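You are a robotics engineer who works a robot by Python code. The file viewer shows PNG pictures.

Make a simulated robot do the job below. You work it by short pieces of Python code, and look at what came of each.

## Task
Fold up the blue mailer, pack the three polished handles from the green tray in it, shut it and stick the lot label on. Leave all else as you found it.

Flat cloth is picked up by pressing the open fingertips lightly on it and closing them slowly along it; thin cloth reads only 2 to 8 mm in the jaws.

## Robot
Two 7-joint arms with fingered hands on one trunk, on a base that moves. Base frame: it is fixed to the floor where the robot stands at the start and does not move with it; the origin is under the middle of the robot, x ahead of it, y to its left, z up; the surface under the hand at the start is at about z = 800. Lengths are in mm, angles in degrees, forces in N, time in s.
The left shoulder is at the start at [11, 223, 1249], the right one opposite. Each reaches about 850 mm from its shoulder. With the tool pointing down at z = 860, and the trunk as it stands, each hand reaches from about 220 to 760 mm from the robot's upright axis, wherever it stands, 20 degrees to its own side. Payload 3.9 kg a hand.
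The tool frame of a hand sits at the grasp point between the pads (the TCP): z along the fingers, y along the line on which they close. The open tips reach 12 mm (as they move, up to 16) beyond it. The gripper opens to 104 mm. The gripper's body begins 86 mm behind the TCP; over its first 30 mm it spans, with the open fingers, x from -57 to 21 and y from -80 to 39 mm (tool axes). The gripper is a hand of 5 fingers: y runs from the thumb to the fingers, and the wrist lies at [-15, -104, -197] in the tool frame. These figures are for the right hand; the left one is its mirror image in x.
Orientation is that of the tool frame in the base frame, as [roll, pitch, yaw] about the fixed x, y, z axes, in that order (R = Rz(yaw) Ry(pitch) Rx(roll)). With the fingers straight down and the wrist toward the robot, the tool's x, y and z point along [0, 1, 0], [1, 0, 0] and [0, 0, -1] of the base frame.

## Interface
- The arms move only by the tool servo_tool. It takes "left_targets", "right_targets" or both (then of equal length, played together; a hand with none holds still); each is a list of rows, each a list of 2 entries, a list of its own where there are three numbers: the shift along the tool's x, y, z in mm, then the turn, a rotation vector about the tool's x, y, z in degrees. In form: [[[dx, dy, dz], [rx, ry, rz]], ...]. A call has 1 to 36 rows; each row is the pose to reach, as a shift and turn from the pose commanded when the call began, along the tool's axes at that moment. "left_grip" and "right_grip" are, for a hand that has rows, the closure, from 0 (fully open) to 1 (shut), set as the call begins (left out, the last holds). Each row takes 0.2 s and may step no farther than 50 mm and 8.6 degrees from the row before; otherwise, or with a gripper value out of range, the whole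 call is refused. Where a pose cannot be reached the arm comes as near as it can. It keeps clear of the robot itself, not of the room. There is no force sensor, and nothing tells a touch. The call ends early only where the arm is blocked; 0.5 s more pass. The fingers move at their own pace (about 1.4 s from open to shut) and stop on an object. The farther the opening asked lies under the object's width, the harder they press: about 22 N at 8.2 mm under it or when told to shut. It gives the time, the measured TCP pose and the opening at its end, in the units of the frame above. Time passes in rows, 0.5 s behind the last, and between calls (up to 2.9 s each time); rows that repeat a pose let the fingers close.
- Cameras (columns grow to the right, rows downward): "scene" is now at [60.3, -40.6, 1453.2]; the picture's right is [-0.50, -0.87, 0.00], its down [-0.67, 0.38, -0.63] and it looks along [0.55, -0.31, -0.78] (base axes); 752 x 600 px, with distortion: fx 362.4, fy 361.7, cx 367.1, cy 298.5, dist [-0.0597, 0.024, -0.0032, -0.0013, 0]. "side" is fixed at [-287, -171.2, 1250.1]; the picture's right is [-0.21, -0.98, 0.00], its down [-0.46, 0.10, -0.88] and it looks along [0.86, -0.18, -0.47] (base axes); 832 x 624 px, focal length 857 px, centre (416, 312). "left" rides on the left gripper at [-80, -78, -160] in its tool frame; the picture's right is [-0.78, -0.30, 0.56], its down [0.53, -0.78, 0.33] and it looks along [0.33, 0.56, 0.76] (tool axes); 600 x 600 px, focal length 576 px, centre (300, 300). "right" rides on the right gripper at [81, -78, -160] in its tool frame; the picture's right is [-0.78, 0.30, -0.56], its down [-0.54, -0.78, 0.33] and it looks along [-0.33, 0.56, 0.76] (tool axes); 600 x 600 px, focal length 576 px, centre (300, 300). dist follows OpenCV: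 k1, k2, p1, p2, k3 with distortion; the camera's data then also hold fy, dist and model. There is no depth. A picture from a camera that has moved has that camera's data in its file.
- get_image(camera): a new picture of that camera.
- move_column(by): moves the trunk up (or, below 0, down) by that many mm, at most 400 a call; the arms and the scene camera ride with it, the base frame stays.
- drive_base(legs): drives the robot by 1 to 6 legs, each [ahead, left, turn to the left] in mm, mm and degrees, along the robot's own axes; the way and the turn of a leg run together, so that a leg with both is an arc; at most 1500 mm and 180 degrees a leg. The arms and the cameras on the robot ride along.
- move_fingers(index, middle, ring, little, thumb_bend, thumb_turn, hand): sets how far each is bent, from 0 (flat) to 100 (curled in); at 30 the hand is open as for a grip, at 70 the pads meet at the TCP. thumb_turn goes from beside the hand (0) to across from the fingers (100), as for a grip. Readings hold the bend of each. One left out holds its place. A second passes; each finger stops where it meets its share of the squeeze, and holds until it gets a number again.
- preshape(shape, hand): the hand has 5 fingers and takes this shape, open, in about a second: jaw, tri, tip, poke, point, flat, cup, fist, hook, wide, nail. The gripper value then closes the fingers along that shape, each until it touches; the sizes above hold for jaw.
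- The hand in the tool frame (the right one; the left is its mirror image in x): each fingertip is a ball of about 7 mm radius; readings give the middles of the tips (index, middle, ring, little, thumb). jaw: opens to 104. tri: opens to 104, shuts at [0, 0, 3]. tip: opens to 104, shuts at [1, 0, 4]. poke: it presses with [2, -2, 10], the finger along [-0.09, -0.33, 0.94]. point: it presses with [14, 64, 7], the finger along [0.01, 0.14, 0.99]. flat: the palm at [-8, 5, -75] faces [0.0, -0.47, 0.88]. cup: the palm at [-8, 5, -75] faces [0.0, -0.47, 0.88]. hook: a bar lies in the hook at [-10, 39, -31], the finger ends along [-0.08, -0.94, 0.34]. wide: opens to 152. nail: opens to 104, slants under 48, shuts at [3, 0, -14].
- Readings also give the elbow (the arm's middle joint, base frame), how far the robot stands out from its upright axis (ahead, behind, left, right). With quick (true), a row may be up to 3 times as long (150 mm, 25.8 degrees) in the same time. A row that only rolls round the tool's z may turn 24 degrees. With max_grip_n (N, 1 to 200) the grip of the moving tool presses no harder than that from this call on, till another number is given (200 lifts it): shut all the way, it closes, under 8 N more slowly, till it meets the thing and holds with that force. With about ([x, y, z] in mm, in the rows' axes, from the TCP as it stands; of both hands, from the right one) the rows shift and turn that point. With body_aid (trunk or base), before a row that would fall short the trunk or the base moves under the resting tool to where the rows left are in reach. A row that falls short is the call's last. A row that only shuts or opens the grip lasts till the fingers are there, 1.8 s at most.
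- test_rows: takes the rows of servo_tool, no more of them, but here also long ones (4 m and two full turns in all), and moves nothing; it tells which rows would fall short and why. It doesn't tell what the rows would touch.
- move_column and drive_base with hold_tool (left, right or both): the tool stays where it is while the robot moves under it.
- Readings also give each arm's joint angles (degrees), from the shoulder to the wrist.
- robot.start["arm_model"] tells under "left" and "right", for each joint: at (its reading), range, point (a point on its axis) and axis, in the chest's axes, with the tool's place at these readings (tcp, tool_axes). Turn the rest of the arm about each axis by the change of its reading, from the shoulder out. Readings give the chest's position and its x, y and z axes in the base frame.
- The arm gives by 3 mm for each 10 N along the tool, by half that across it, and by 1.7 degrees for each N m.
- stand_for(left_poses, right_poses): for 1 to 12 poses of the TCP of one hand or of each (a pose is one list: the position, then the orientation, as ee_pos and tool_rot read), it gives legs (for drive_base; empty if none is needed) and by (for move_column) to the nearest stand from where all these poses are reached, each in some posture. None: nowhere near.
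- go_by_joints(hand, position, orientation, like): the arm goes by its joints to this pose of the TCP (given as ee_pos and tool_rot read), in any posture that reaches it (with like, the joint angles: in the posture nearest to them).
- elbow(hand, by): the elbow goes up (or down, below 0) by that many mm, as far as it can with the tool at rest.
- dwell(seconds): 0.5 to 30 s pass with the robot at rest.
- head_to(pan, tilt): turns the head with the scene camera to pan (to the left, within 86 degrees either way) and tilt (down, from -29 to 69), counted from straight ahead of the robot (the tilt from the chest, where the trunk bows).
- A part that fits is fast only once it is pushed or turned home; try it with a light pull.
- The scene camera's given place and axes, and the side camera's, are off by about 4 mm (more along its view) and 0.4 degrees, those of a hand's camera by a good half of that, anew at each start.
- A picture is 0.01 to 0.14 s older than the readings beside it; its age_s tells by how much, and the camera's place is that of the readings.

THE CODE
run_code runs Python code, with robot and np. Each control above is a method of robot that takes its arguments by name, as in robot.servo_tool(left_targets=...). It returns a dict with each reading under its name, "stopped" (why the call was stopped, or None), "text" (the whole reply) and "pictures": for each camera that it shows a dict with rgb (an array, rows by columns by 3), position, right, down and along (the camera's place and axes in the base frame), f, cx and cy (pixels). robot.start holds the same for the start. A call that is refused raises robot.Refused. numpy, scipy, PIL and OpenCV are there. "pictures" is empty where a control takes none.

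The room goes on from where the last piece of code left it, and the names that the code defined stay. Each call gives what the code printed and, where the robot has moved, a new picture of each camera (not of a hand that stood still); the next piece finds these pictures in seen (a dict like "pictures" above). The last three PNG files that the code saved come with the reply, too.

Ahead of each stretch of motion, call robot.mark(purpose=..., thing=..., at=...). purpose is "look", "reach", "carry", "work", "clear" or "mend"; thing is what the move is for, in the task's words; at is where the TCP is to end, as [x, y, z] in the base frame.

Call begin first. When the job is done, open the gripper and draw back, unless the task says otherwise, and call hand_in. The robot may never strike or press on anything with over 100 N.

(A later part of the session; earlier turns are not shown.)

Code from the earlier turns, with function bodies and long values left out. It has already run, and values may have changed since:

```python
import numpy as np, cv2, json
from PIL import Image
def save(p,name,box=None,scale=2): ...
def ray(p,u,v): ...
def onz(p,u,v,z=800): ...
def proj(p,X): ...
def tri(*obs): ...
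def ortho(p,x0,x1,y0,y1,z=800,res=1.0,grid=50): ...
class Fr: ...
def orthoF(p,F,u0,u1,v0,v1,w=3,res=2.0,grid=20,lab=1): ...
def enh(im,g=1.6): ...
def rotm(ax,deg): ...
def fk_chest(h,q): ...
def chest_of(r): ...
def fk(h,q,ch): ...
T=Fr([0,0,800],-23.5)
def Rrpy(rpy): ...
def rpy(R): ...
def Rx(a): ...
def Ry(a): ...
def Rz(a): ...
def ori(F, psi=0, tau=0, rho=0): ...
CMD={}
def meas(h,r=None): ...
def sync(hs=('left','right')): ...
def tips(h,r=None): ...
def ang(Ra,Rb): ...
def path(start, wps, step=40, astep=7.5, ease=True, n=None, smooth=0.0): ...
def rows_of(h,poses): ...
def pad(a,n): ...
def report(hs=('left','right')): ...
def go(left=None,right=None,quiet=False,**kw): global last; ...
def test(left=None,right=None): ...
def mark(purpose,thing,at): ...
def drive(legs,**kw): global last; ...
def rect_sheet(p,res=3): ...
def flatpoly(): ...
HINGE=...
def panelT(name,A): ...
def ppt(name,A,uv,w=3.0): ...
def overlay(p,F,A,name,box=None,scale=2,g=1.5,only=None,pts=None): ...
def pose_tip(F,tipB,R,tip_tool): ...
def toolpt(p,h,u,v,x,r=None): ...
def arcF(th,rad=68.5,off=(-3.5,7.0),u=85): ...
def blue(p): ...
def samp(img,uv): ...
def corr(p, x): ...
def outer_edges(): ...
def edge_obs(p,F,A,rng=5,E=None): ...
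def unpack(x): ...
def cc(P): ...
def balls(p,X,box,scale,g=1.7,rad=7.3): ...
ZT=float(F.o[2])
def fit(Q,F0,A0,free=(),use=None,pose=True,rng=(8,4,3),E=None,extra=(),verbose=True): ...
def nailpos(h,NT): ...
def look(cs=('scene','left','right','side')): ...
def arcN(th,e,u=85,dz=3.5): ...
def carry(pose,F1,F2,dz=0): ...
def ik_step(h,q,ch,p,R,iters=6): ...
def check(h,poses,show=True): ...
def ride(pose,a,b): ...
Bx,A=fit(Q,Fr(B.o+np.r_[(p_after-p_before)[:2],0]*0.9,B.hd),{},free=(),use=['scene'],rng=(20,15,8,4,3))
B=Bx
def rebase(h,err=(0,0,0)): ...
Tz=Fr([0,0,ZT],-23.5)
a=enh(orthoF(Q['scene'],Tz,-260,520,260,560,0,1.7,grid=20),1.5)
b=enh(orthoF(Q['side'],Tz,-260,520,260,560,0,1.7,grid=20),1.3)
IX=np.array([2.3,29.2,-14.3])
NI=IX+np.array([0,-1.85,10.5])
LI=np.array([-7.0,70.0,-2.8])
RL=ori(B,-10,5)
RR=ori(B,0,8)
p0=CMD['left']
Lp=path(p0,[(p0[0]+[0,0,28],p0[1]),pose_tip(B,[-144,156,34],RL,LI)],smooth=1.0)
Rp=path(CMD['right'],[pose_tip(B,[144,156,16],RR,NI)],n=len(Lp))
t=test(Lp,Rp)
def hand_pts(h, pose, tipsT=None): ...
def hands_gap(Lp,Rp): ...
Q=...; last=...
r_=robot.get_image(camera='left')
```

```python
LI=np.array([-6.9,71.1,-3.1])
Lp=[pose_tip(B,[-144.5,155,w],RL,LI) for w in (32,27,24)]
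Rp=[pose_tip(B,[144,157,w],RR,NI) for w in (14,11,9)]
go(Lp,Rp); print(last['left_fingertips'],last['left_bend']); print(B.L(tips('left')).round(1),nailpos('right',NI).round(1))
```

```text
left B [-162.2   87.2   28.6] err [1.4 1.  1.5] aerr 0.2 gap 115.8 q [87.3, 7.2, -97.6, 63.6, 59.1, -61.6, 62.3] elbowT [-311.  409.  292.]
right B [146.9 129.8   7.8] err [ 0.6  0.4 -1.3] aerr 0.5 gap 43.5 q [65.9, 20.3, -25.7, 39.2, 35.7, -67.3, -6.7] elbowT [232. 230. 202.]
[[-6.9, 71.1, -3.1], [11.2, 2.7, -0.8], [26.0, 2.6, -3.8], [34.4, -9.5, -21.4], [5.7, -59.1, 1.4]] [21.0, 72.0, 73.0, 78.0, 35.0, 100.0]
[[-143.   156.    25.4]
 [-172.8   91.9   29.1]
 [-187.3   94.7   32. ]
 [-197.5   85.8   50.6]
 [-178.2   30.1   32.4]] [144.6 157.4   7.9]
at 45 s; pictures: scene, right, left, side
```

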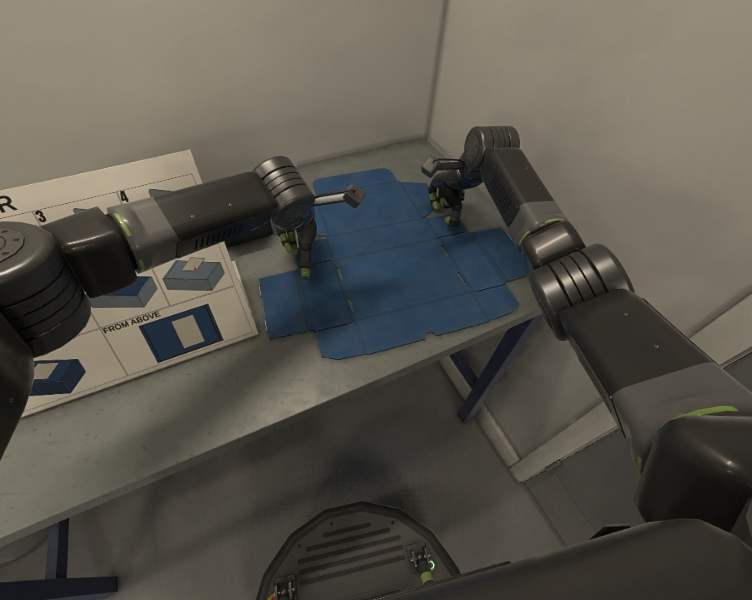

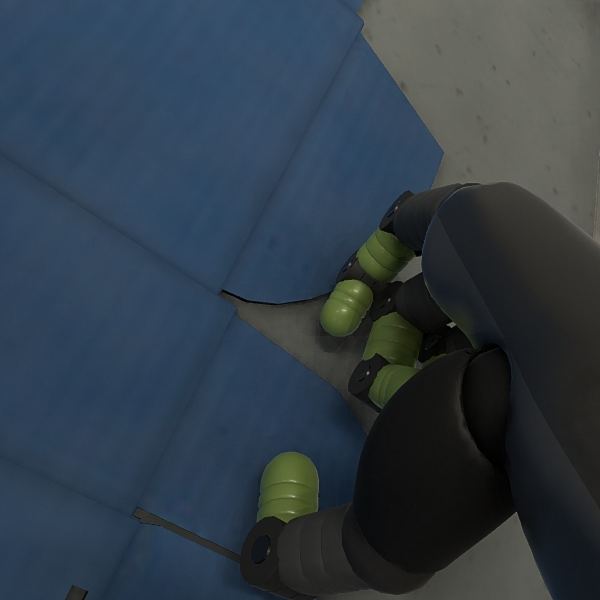

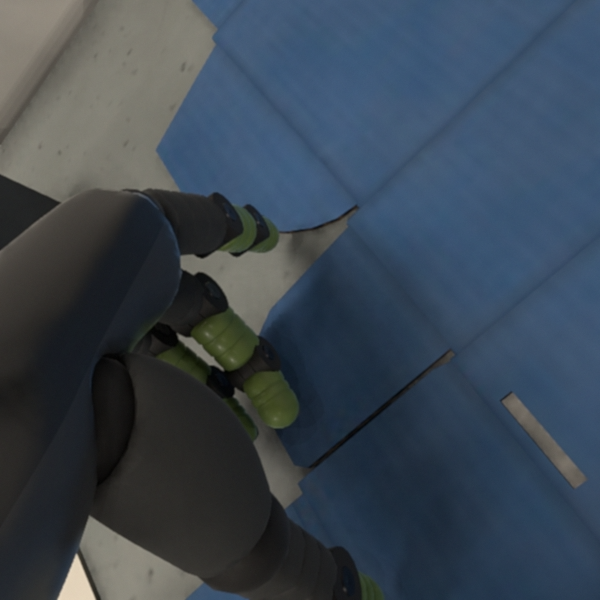

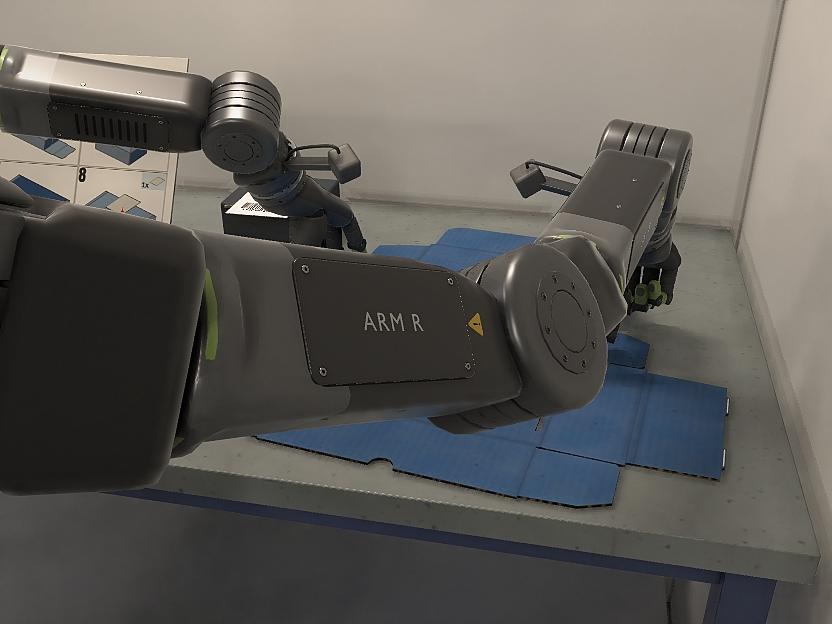

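```python
Lp=[pose_tip(B,[-144.5,154,w],RL,LI) for w in (20,16,12)]
Rp=[pose_tip(B,[143,156,w],RR,NI) for w in (8,6.5,5)]
go(Lp,Rp); print(last['left_fingertips'],last['left_bend']); print(B.L(tips('left')).round(1),nailpos('right',NI).round(1))
```

```text
left B [-161.6   86.6   16.1] err [2.  1.4 1. ] aerr 0.3 gap 115.8 q [86.1, 6.8, -97.9, 62.9, 58.2, -60.7, 62.6] elbowT [-311.  405.  287.]
right B [144.7 129.8   4.1] err [-0.6  1.4 -1. ] aerr 0.5 gap 43.5 q [65.8, 20.0, -25.8, 38.7, 35.6, -66.8, -6.6] elbowT [231. 232. 203.]
[[-6.9, 71.1, -3.1], [8.6, -17.4, -26.2], [23.7, -20.5, -26.2], [32.3, -16.3, -36.0], [5.7, -59.1, 1.4]] [21.0, 85.0, 84.0, 85.0, 33.0, 97.0]
[[-142.4  155.4   12.8]
 [-172.8   73.3   43.7]
 [-188.2   72.9   44. ]
 [-195.8   79.4   53.3]
 [-177.5   29.5   20. ]] [142.4 157.4   4.2]
at 46 s; pictures: scene, right, left, side
```

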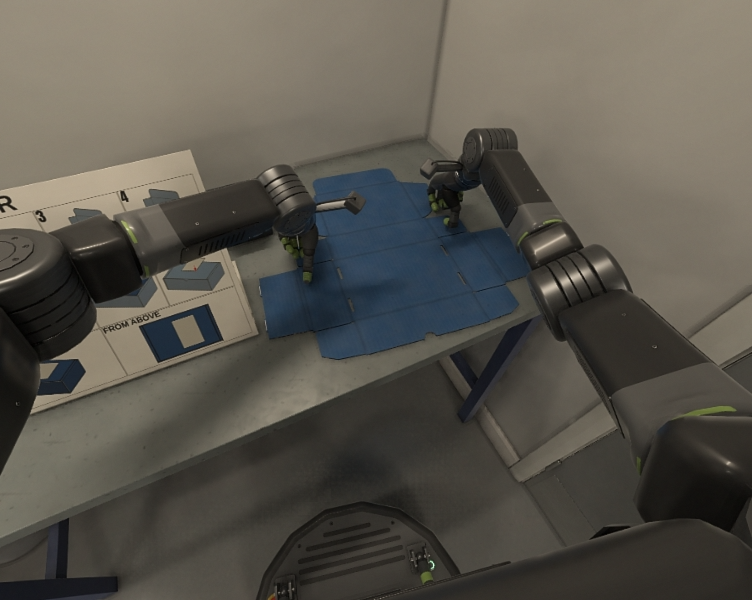

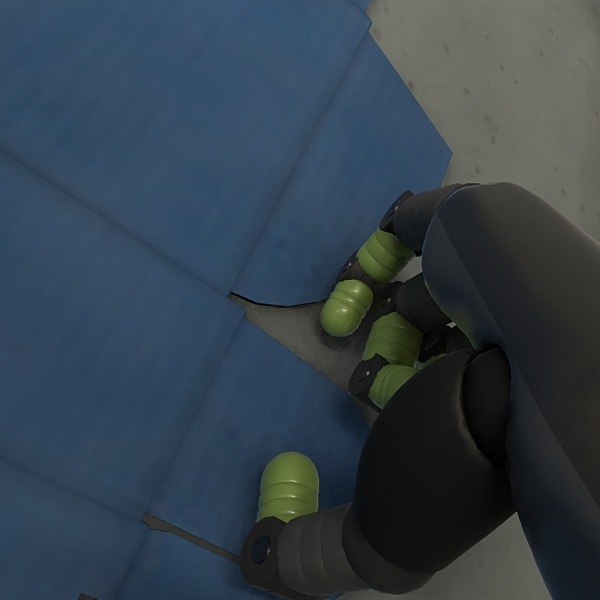

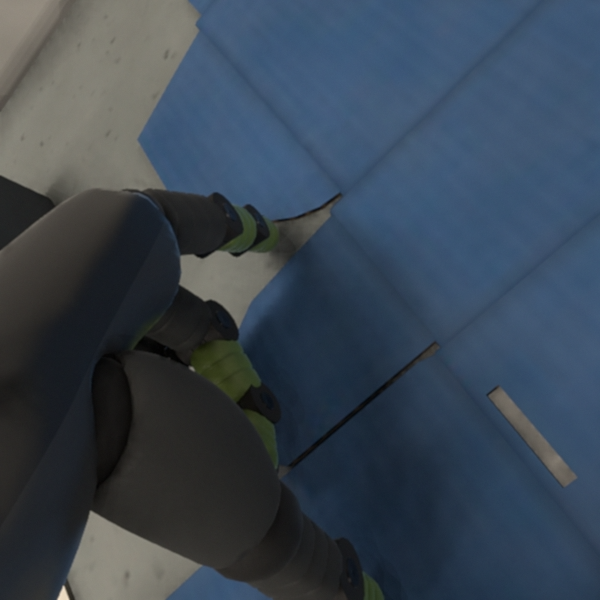

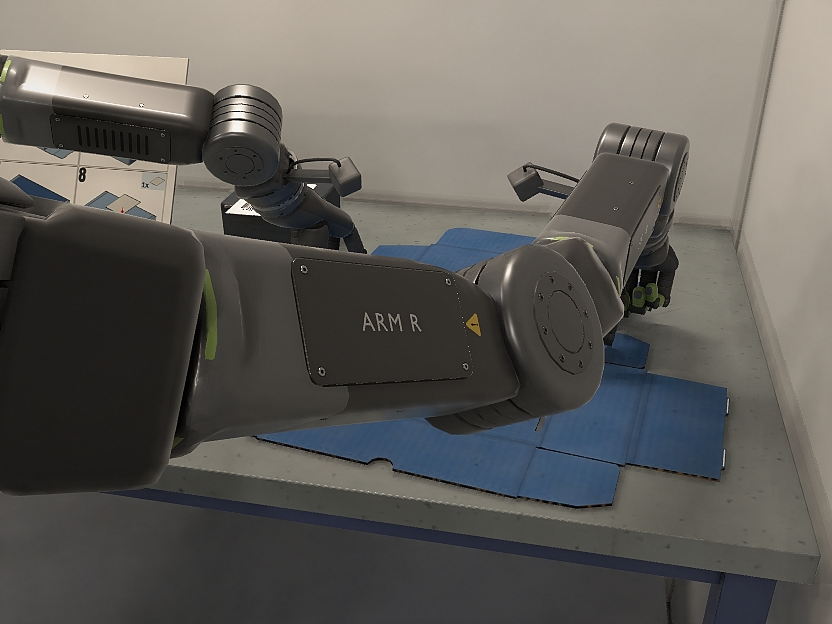

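```python
def TF(U,V,hd): return Fr(T.W([U,V,ZT-800]),hd)
print(T.L(B.o),B.hd)
key=np.array([[T.L(B.o)[0],T.L(B.o)[1],B.hd],[150,432,-26],[146,392,-24.2],[112,366,-24.2]])
sk=np.r_[0,np.cumsum(np.linalg.norm(np.diff(key[:,:2],axis=0),axis=1))]
w_=np.r_[0.3,0.6,np.ones(9),0.7,0.4]; ts=np.cumsum(w_)/w_.sum()*sk[-1]
Fs=[TF(*[np.interp(t_,sk,key[:,k]) for k in range(3)]) for t_ in ts]
Lp=[pose_tip(B,[-144.5,153.5,8],ori(B,-10,6),LI),pose_tip(B,[-143,152,5.3],ori(B,-10,6),LI),pose_tip(B,[-140,149.5,5.3],ori(B,-10,6),LI)]+[pose_tip(F_,[-140,149.3,5.3],ori(F_,-10,6),LI) for F_ in Fs]
Rp=[pose_tip(B,[143,154,2],RR,NI),pose_tip(B,[140,149,0.5],RR,NI),pose_tip(B,[137,144.5,0.5],RR,NI)]+[pose_tip(F_,[136,144,0.5],ori(F_,0,8),NI) for F_ in Fs]
check('right',Rp); print(hands_gap(Lp,Rp))
mark('carry','blue mailer',Rp[-1][0])
go(Lp,Rp)
Q=look(); Bx,A=fit(Q,Fs[-1],{},use=['scene'],rng=(20,12,8,4,3))
print(T.L(Bx.o).round(1),Bx.hd); B=Bx
print(B.L(tips('left'))[[0,4]].round(1),nailpos('right',NI).round(1))
_=overlay(Q['scene'],B,{},'a.png',(240,200,600,440),3.2)
```

```text
[152.78248132 493.9155464   -1.58637419] -31.89465523614713
right elbowT end [273. 115. 119.] max U 273 worst U 355 min z 119 wrist maxU 319 reach 483..607
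   q end [ 40.  33. -22.  87.  40. -81.   5.] min [ 40.  20. -26.  39.  35. -81.  -7.] max [ 65.  33. -22.  87.  41. -67.   5.]
(109, 'row', 7, (10, 10))
left B [-188.6  -73.6   11.3] err [1.6 0.4 1.6] aerr 0.3 gap 117.8 q [86.4, 16.8, -102.5, 103.2, 47.7, -79.9, 97.5] elbowT [-367.  412.  288.]
right B [99.   3.8 -0.9] err [-0.8  2.5 -1.5] aerr 0.2 gap 45.1 q [40.5, 33.2, -23.1, 87.0, 39.9, -80.6, 4.9] elbowT [272. 114. 124.]
shift [12.42  0.17 -0.26] {} {'scene': 180} med 0.3
[124.4 366.   -1.6] -24.464065447320497
[[-149.   150.8    7.6]
 [-186.2   22.8   16.2]] [122.3 147.   -0.9]
at 50 s; pictures: scene, right, left, side, a.png
```

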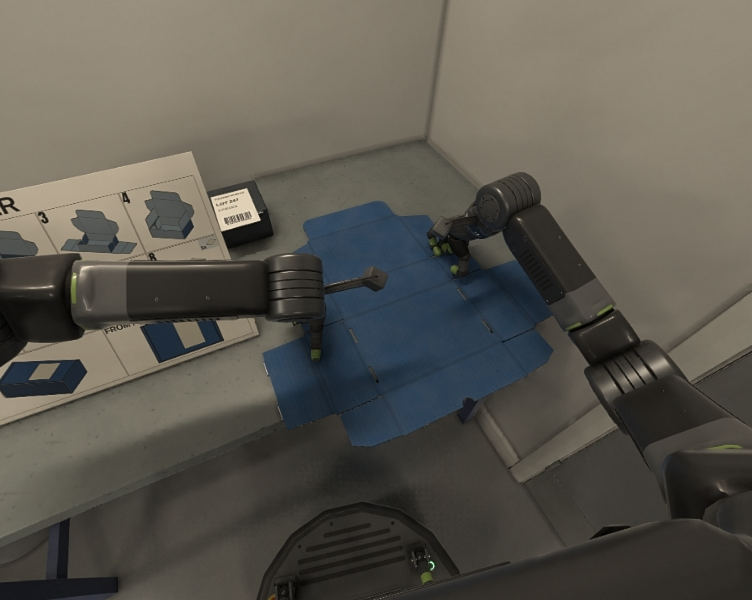

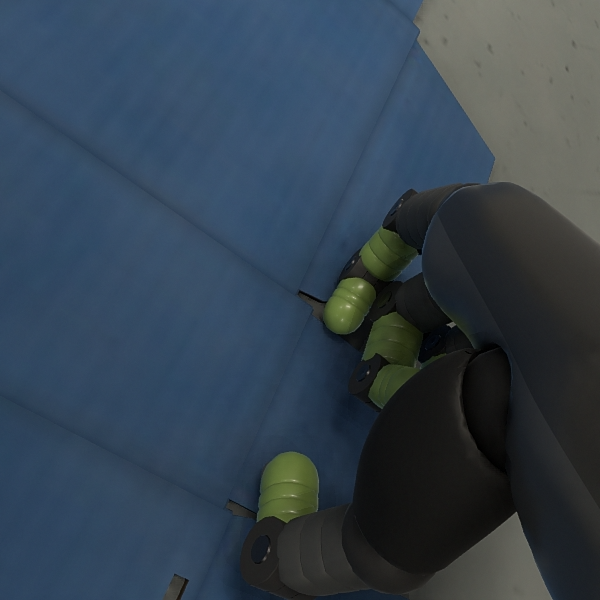

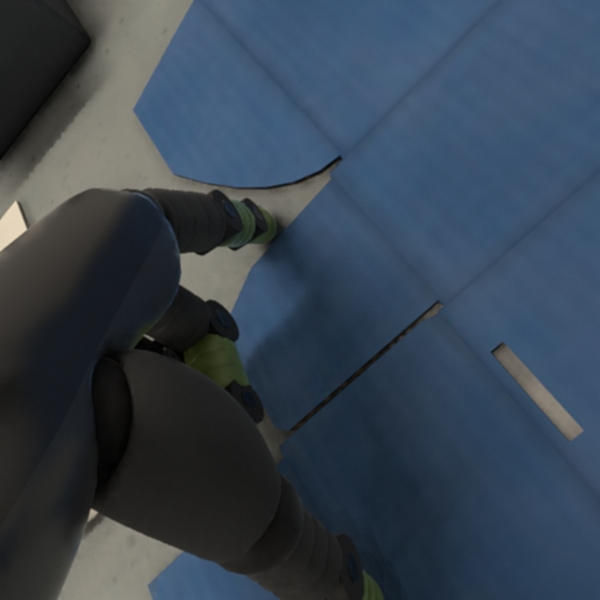

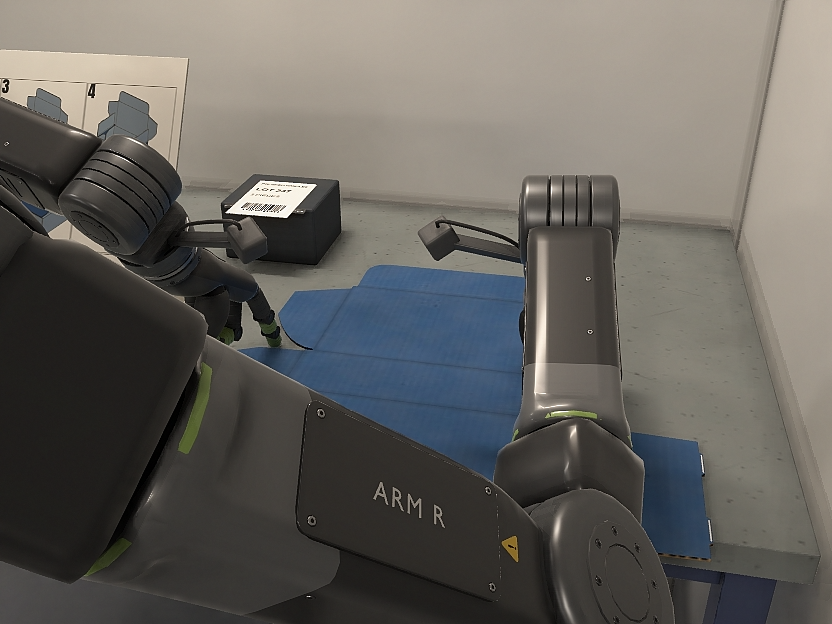

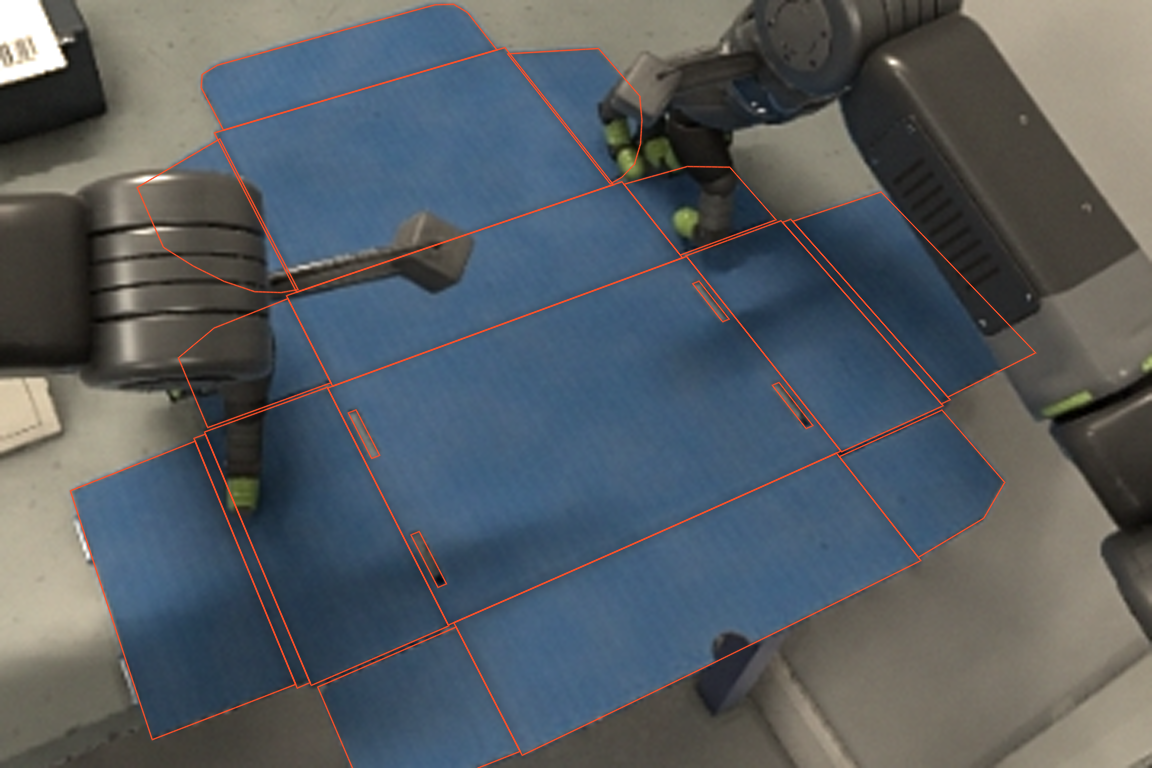

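```python
LT=np.array(last['left_fingertips'][4]); print(LT,last['left_fingertips'])
def hold_pose(F,uc,v,w,rho,LI,LT,psi=-90,rI=6.8,rT=8.3):
    # thumb and index balls level, their bottoms at height w, their midpoint at (uc,v)
    best=None
    for tau in np.arange(-15,15,0.05):
        R=ori(F,psi,tau,rho); d=abs(((R@LI)[2]-rI)-((R@LT)[2]-rT))
        if best is None or d<best[0]: best=(d,R)
    R=best[1]; mid=(LI+LT)/2
    return (F.W([uc,v,w+(rI+rT)/2])-R@mid,R)
Lh=hold_pose(B,-30,-67,10,15,LI,LT,psi=-95)
print(B.L(Lh[0]+Lh[1]@LI).round(1),B.L(Lh[0]+Lh[1]@LT).round(1))
p0=CMD['left']
Lp=path(p0,[(p0[0]+[0,0,25],p0[1]),(Lh[0]+[0,0,25],Lh[1]),Lh],smooth=0.8)
p0=CMD['right']; RR=ori(B,0,0)
Rp=path(p0,[(p0[0]+[0,0,25],p0[1]),(B.W([126,270,95]),RR)],n=len(Lp),smooth=0.8)
check('left',Lp); check('right',Rp); t=test(Lp,Rp); print(hands_gap(Lp,Rp))
if 'short' not in t['text']:
    mark('reach','blue mailer',Rp[-1][0])
    go(Lp,Rp)
    last=robot.preshape(shape='hook',hand='right'); print(last['right_fingertips'],last['right_bend'])
    print(B.L(tips('left'))[[0,4]].round(1),'\n',B.L(tips('right')).round(1))
```

```text
[  5.7 -59.1   1.4] [[-8.6, 73.6, -4.2], [8.7, -12.8, -44.2], [23.7, -15.8, -47.1], [33.6, -15.4, -54.9], [5.7, -59.1, 1.4]]
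[ 34.3 -79.   16.8] [-94.3 -55.   18.3]
left elbowT end [-268.  400.  326.] max U -268 worst U -42 min z 294 wrist maxU -16 reach 395..420
   q end [  94.   -1. -112.  104.   46.  -45.   41.] min [  88.   -1. -112.  104.   44.  -81.   41.] max [  96.   17. -102.  110.   49.  -45.   98.]
right elbowT end [226. 239. 212.] max U 276 worst U 355 min z 123 wrist maxU 268 reach 484..586
   q end [ 68.  19. -27.  51.  37. -71.  -5.] min [ 41.  19. -27.  51.  37. -83.  -5.] max [ 68.  34. -23.  87.  41. -71.   5.]
every row is in reach
left fingertips at the last pose, as now bent (base frame): [[198.0, -261.0, 818.0], [245.0, -190.0, 862.0], [258.0, -194.0, 869.0], [264.0, -199.0, 878.0], [275.0, -153.0, 819.0]]
right fingertips at the last pose, as now bent (base frame): [[508.0, -497.0, 906.0], [473.0, -492.0, 939.0], [464.0, -506.0, 948.0], [459.0, -515.0, 954.0], [454.0, -473.0, 907.0]]
(109, 'row', 0, (10, 10))
left B [-34.8 -66.   19. ] err [ 1.1 -0.3  2. ] aerr 0.2 gap 115.5 q [93.4, -0.9, -111.7, 104.7, 46.3, -46.4, 40.7] elbowT [-268.  398.  326.]
right B [126.  270.5  91.7] err [ 0.   0.5 -3.3] aerr 0.1 gap 44.1 q [67.6, 18.5, -26.7, 51.4, 36.6, -71.2, -4.6] elbowT [224. 239. 212.]
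[[8.6, 35.0, -14.7], [-9.8, 39.4, -8.1], [-28.8, 32.8, -14.8], [-48.0, 26.3, -27.8], [49.0, 50.6, -43.2]] [56.0, 50.0, 56.0, 61.0, 74.0, 13.0]
[[ 34.2 -78.9  17.8]
 [-93.5 -55.4  20.7]] 
 [[117.6 305.4 106.7]
 [136.  309.7 100.1]
 [155.  303.1 106.7]
 [174.2 296.5 119.7]
 [ 77.3 321.1 135.3]]
at 55 s; pictures: scene, right, left, side
```

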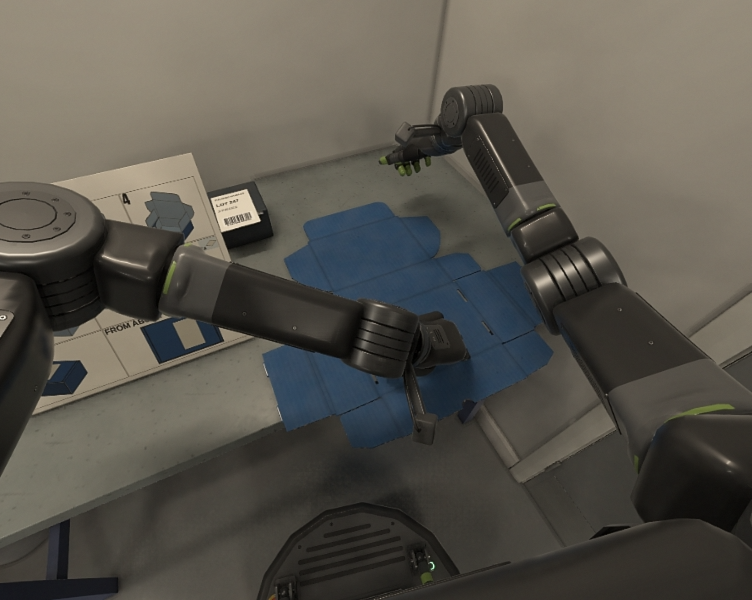

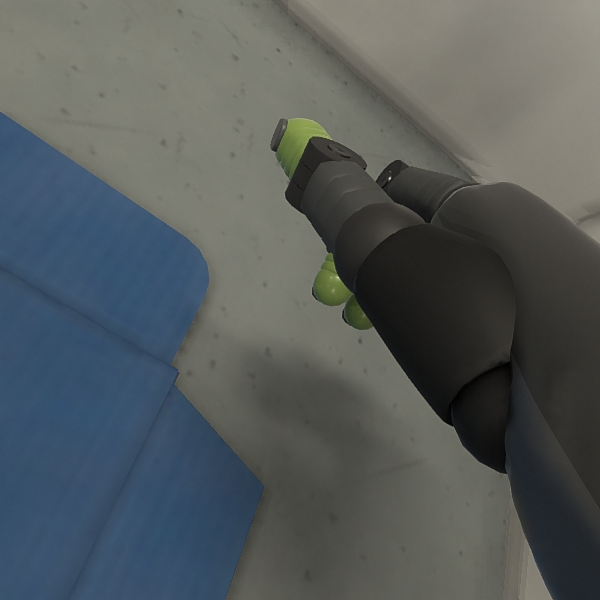

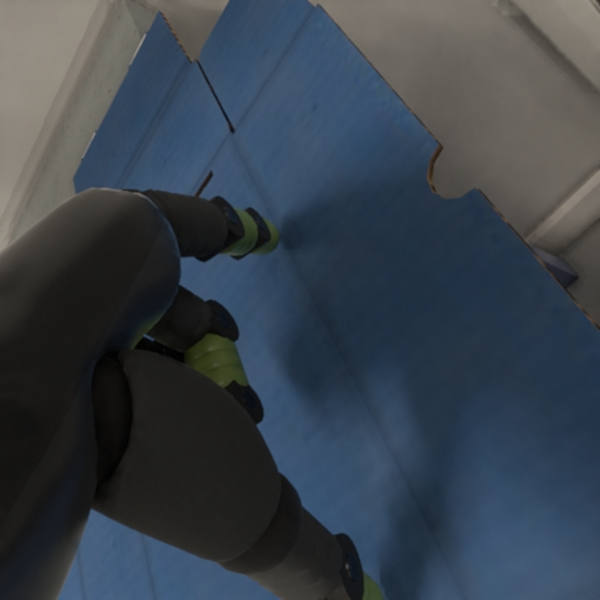

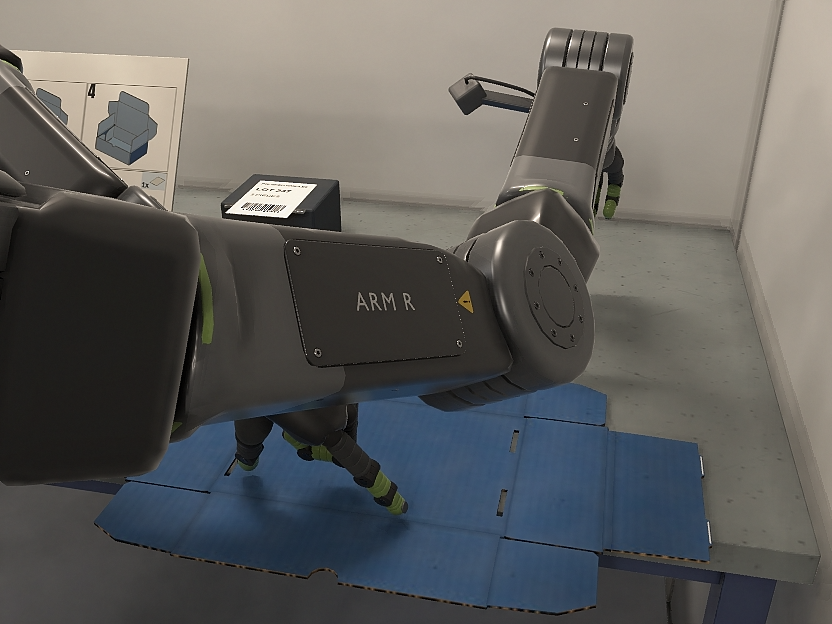

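```python
last=robot.move_fingers(thumb_bend=8,thumb_turn=97,hand='right'); print(last['right_fingertips'][4],last['right_bend'])
LI=np.array([-7.5,72,-3.5])
Lp=[hold_pose(B,-30,-67,w,15,LI,LT,psi=ps) for w,ps in ((8,-90),(5,-85),(2,-84.5),(-1,-84.5),(-3.5,-84.5),(-5.5,-84.5))]
mark('work','blue mailer',Lp[-1][0])
go(Lp,None)
print(B.L(tips('left'))[[0,4]].round(1),last['right_fingertips'][4],last['right_bend'])
```

```text
[86.9, -31.8, -32.8] [59.0, 52.0, 58.0, 67.0, 33.0, 28.0]
left B [-33.8 -66.8   6.4] err [ 2.7 -0.3  5. ] aerr 0.5 gap 115.7 q [84.3, -0.9, -106.1, 104.4, 38.8, -59.3, 46.3] elbowT [-270.  393.  273.]
[[ 37.2 -69.    6.4]
 [-93.2 -67.2   7.3]] [28.9, -76.2, -7.7] [59.0, 52.0, 58.0, 67.0, 10.0, 78.0]
at 58 s; pictures: scene, right, left, side
```

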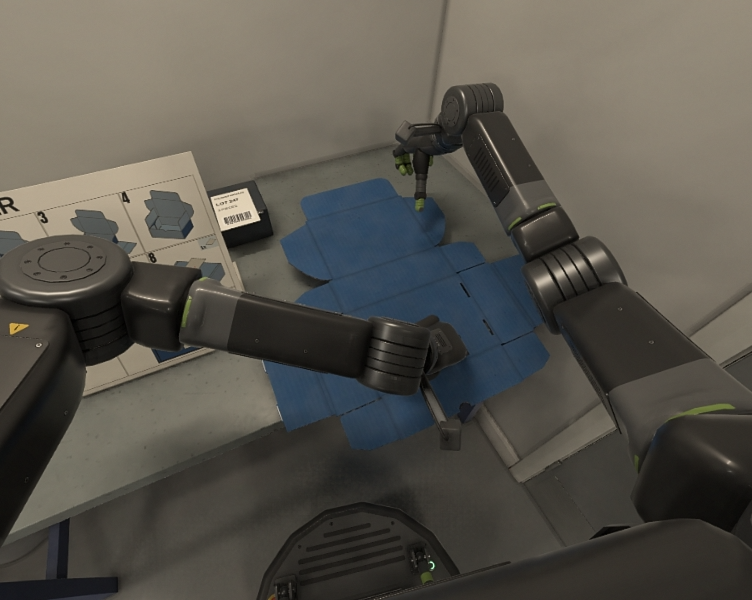

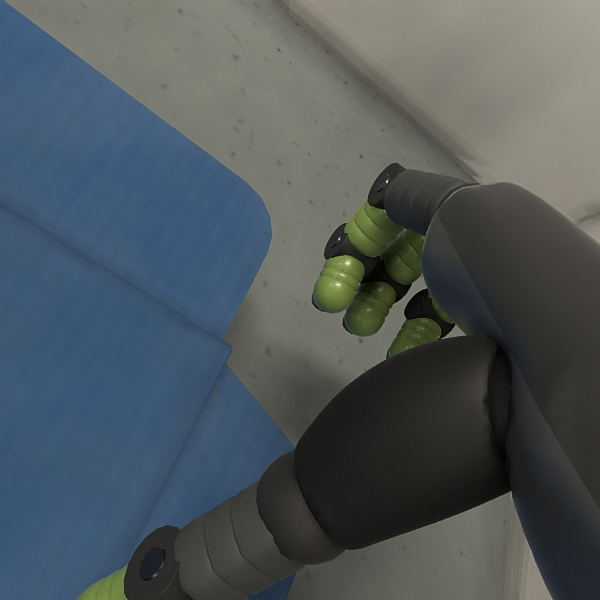

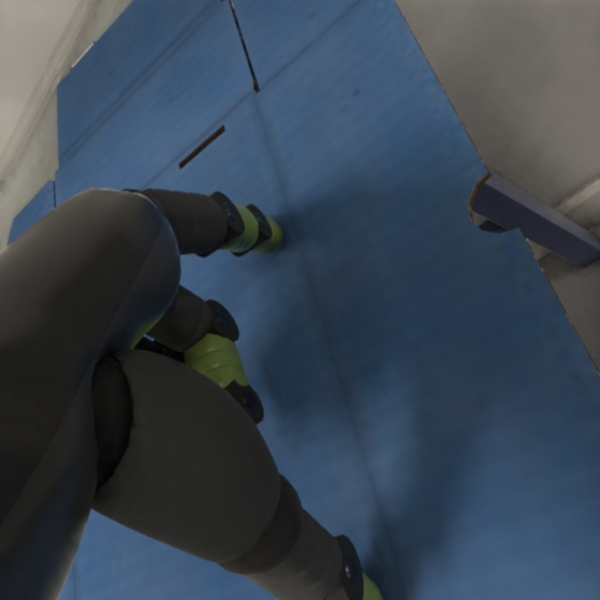

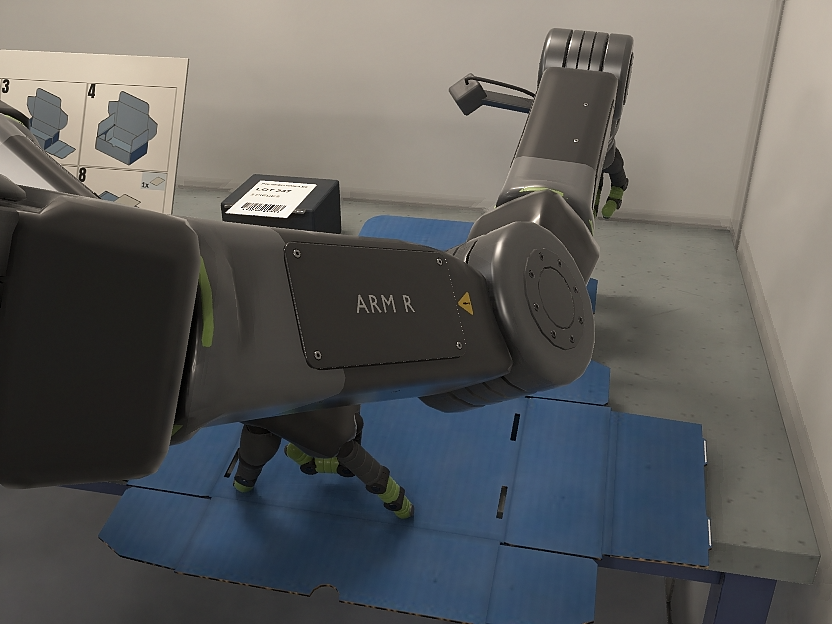

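```python
def panelT(name,A):
    if name not in HINGE:
        t_=A.get('tilt',0)
        if not t_: return np.eye(3),np.zeros(3)
        p=np.array([0,A.get('pv',-50),0.]); Ri=Rx(t_); return Ri,p-Ri@p
    par,pt,ax=HINGE[name]; R,t=panelT(par,A); p=np.array([pt[0],pt[1],1.5]); Ri=rotm([ax[0],ax[1],0],A.get(name,0)+1e-9)
    return R@Ri, R@(p-Ri@p)+t
Q=look()
Bx,A=fit(Q,B,{'tilt':9,'back':-2},free=('tilt','back','lid','front'),rng=(20,12,8,4,3))
print(ppt('dustR',A,[(118,288.7),(136,282.7),(155,276.3),(171,271),(126,170)]).round(1))
a=overlay(Q['scene'],Bx,A,None,(240,160,600,460),2.4); b=overlay(Q['right'],Bx,A,None,None,1.2)
Image.fromarray(np.hstack([a,b])).save('a.png')
print(B.L(tips('right')).round(1))
```

```text
shift [-1.04 -0.79 -0.22] {'tilt': 11.0, 'back': -2.6, 'lid': -0.3, 'front': 0.6} {'scene': 144, 'left': 43, 'right': 23, 'side': 111} med 0.53
[[118.  283.7  57.5]
 [136.  277.7  56.7]
 [155.  271.4  55.8]
 [171.  266.2  55. ]
 [126.  166.2  40.7]]
[[117.6 303.9 107.3]
 [136.5 307.7 102.1]
 [154.5 301.3 107.6]
 [173.5 292.1 121. ]
 [ 97.1 194.3  99.5]]
at 58 s; pictures: a.png
```

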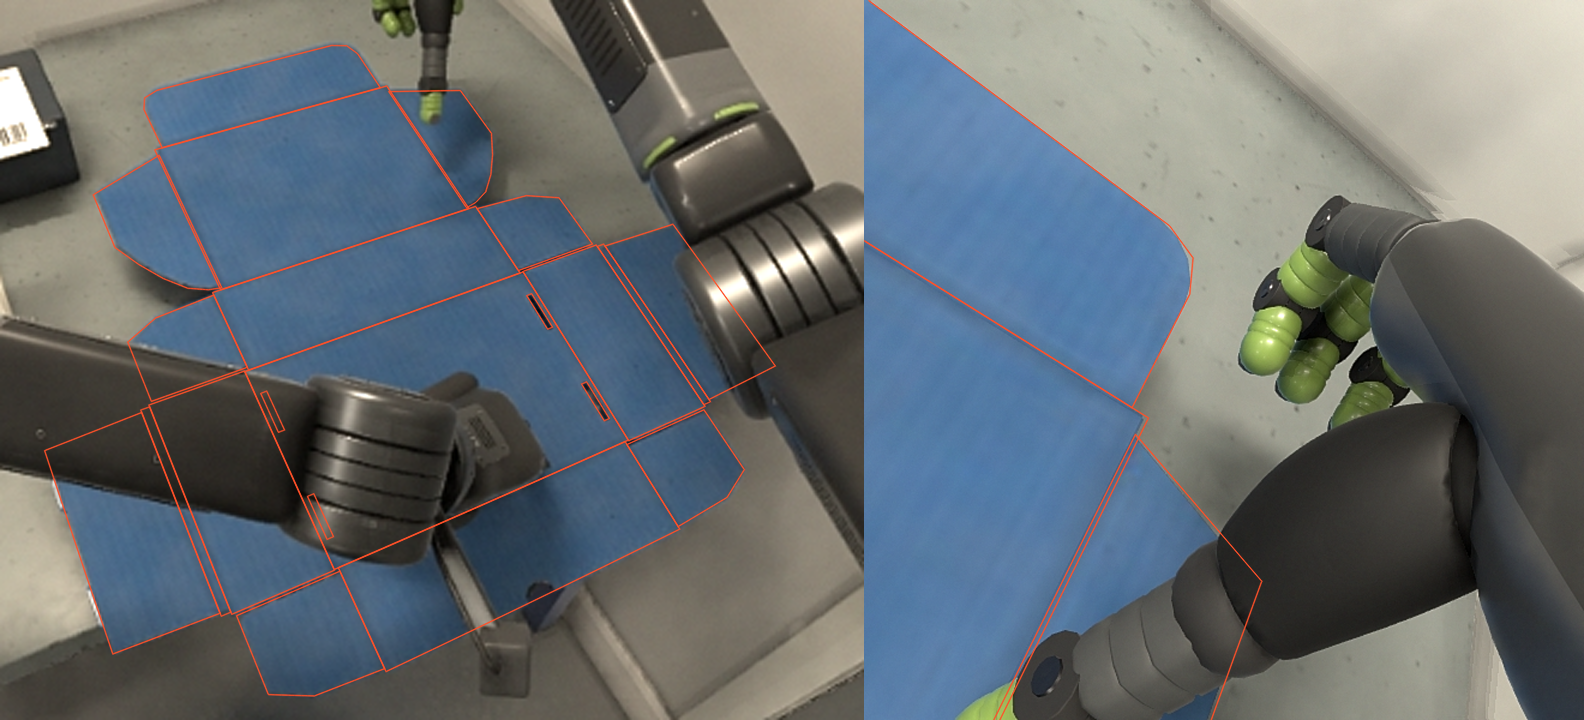

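```python
HI=np.array(last['right_fingertips'][0]); print(last['right_fingertips'])
RR=ori(B,-4,7); eR=np.array([0,0.5,-2.5])
def rp(x,R): return pose_tip(B,np.array(x,float)-eR,R,HI)
Rp=path(CMD['right'],[rp([124,296,70],RR),rp([124,294,45],RR),rp([124,273,43],RR)],step=14,smooth=0.4)
check('right',Rp); t=test(None,Rp)
if 'short' not in t['text']:
    mark('reach','blue mailer',Rp[-1][0])
    go(None,Rp); print(B.L(tips('right')).round(1))
    Q=look(); Bx,A=fit(Q,B,A,free=('tilt','back','lid','front'),rng=(8,4,3))
```

```text
[[8.5, 33.4, -15.8], [-10.4, 37.2, -10.6], [-28.4, 30.9, -16.1], [-47.4, 21.6, -29.5], [28.9, -76.2, -7.7]]
right elbowT end [227. 224. 187.] max U 227 worst U 283 min z 187 wrist maxU 268 reach 583..602
   q end [ 63.  20. -28.  52.  35. -73.  -0.] min [ 63.  17. -28.  43.  35. -73.  -5.] max [ 69.  20. -27.  52.  37. -71.  -0.]
every row is in reach
right fingertips at the last pose, as now bent (base frame): [[483.0, -485.0, 843.0], [478.0, -503.0, 836.0], [464.0, -516.0, 843.0], [449.0, -529.0, 858.0], [397.0, -415.0, 848.0]]
right B [129.1 237.1  33.7] err [-0.9  0.2 -0.2] aerr 0.1 gap 95.1 q [62.3, 19.5, -27.4, 53.3, 34.4, -74.0, -0.2] elbowT [227. 226. 185.]
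[[123.1 272.7  45.3]
 [142.2 274.5  39.7]
 [159.7 267.7  45.9]
 [178.2 258.8  60.3]
 [117.5 163.   47.9]]
shift [-0.66 -3.09 -0.89] {'tilt': 10.5, 'back': -1.3, 'lid': -0.8, 'front': 1.0} {'scene': 137, 'left': 42, 'right': 12, 'side': 116} med 0.31
at 61 s; pictures: scene, right, side
```

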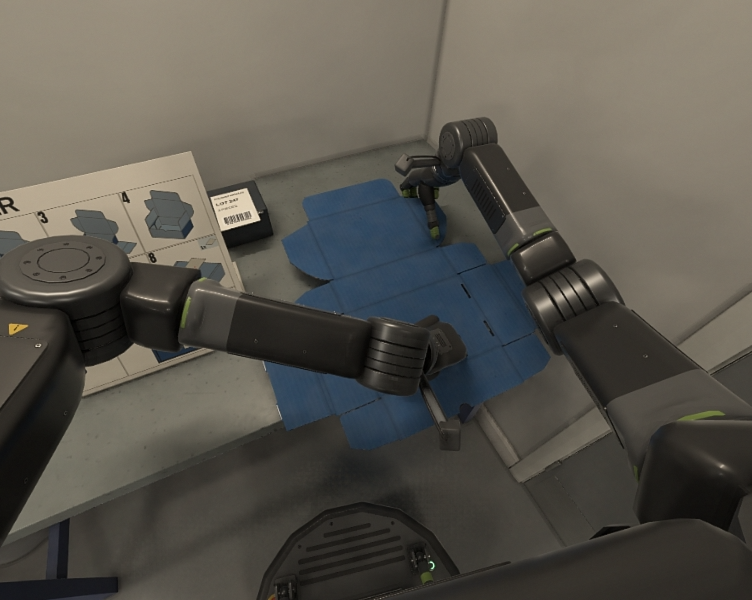

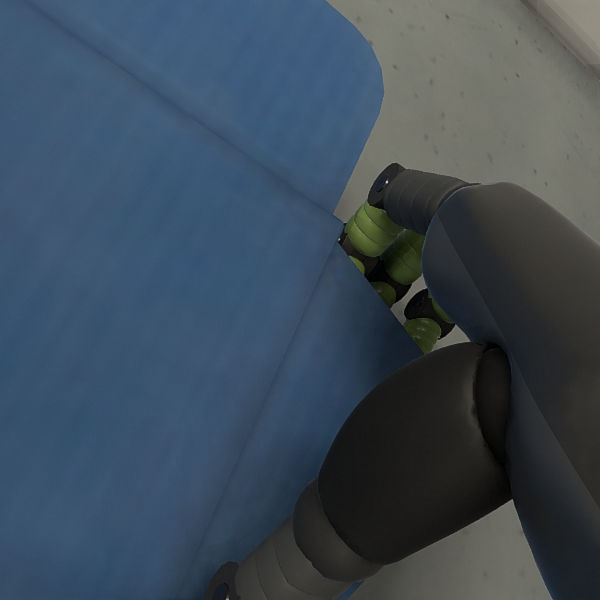

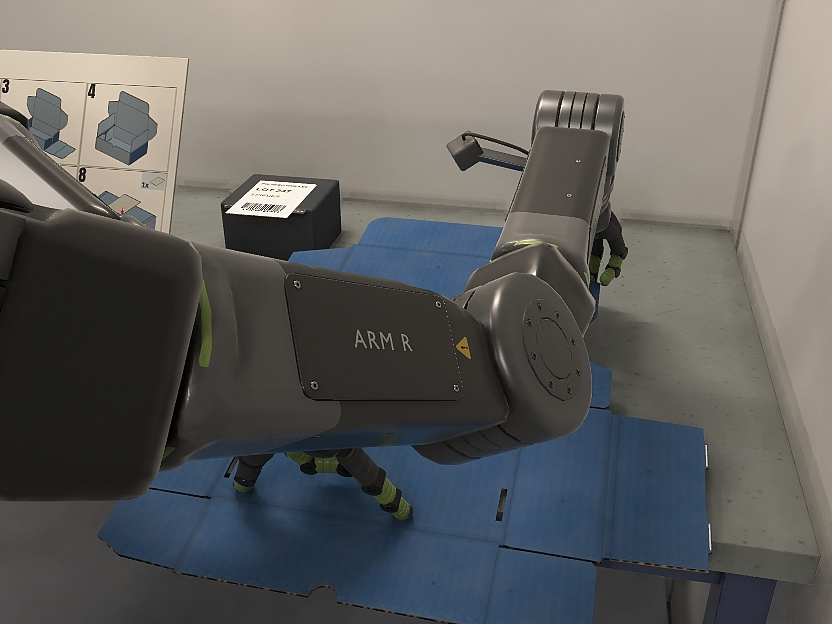

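```python
B=Bx
ps=-83
Lp=[hold_pose(B,-30,-66,2,15,LI,LT,psi=-84),hold_pose(B,-30,-62,10,16,LI,LT,psi=-84)]
Lp+=path(Lp[-1],[hold_pose(B,-26,-35,19,22,LI,LT,psi=-84),hold_pose(B,-20,0,20,30,LI,LT,psi=ps)],step=18,astep=5,ease=False)
Lp+=[hold_pose(B,-20,2,w,30,LI,LT,psi=ps) for w in (15,10,5,1,-2.5,-5)]
n=len(Lp); x0=B.L(CMD['right'][0]+CMD['right'][1]@HI); print(x0,n)
Rp=[]
for i in range(n):
    f=(i+1)/n; g=max(0,(i-(n-7))/6)
    Rp.append(pose_tip(B,x0+[0,-3*f-5*g,1*f],ori(B,-4,7+8*f),HI))
check('right',Rp); check('left',Lp); t=test(Lp,Rp); print(hands_gap(Lp,Rp))
if 'short' not in t['text']:
    mark('work','blue mailer',Lp[-1][0])
    go(Lp,Rp); print(B.L(tips('right')).round(1),B.L(tips('left'))[[0,4]].round(1))
    Q=look(); Bx,A=fit(Q,B,{'back':13,'lid':2},free=('tilt','back','lid','front'),rng=(15,8,4,3))
    _=overlay(Q['scene'],Bx,A,'a.png',(240,160,600,460),2.4)
```

```text
[120.38444076 277.48497094  45.5       ] 12
right elbowT end [216. 245. 213.] max U 225 worst U 281 min z 188 wrist maxU 267 reach 584..600
   q end [ 68.  17. -29.  43.  35. -79.  -2.] min [ 63.  17. -29.  43.  34. -79.  -2.] max [ 68.  19. -27.  52.  35. -74.   0.]
left elbowT end [-260.  392.  278.] max U -260 worst U -48 min z 275 wrist maxU -1 reach 414..442
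   q end [  85.   -3. -111.   98.   28.  -61.   45.] min [  85.   -3. -111.   98.   28.  -62.   44.] max [  88.   -1. -106.  105.   40.  -59.   46.]
every row is in reach
left fingertips at the last pose, as now bent (base frame): [[266.0, -299.0, 800.0], [288.0, -220.0, 845.0], [300.0, -221.0, 855.0], [304.0, -223.0, 866.0], [322.0, -182.0, 804.0]]
right fingertips at the last pose, as now bent (base frame): [[476.0, -482.0, 844.0], [469.0, -499.0, 837.0], [457.0, -512.0, 844.0], [443.0, -527.0, 860.0], [381.0, -431.0, 862.0]]
(157, 'row', 11, (18, 23))
left B [-24.3   3.    8.7] err [2.3 0.4 6.6] aerr 0.7 gap 116.5 q [83.4, -1.3, -107.4, 99.6, 27.0, -62.5, 42.0] elbowT [-264.  393.  268.]
right B [125.4 233.3  39.9] err [-0.9  0.6  0. ] aerr 0.2 gap 95.7 q [68.4, 16.7, -28.9, 43.6, 34.1, -79.6, -1.3] elbowT [214. 244. 214.]
[[120.4 270.3  46.9]
 [138.5 271.1  40.4]
 [156.7 265.2  47. ]
 [174.7 258.4  62.8]
 [113.7 162.   64.6]] [[ 46.8   3.1   8.2]
 [-83.6   2.9  10.7]]
shift [-0.17 -1.75 -0.2 ] {'tilt': 0.7, 'back': 8.4, 'lid': 7.2, 'front': 1.7} {'scene': 146, 'left': 31, 'right': 10, 'side': 140} med 0.37
at 64 s; pictures: scene, right, left, side, a.png
```

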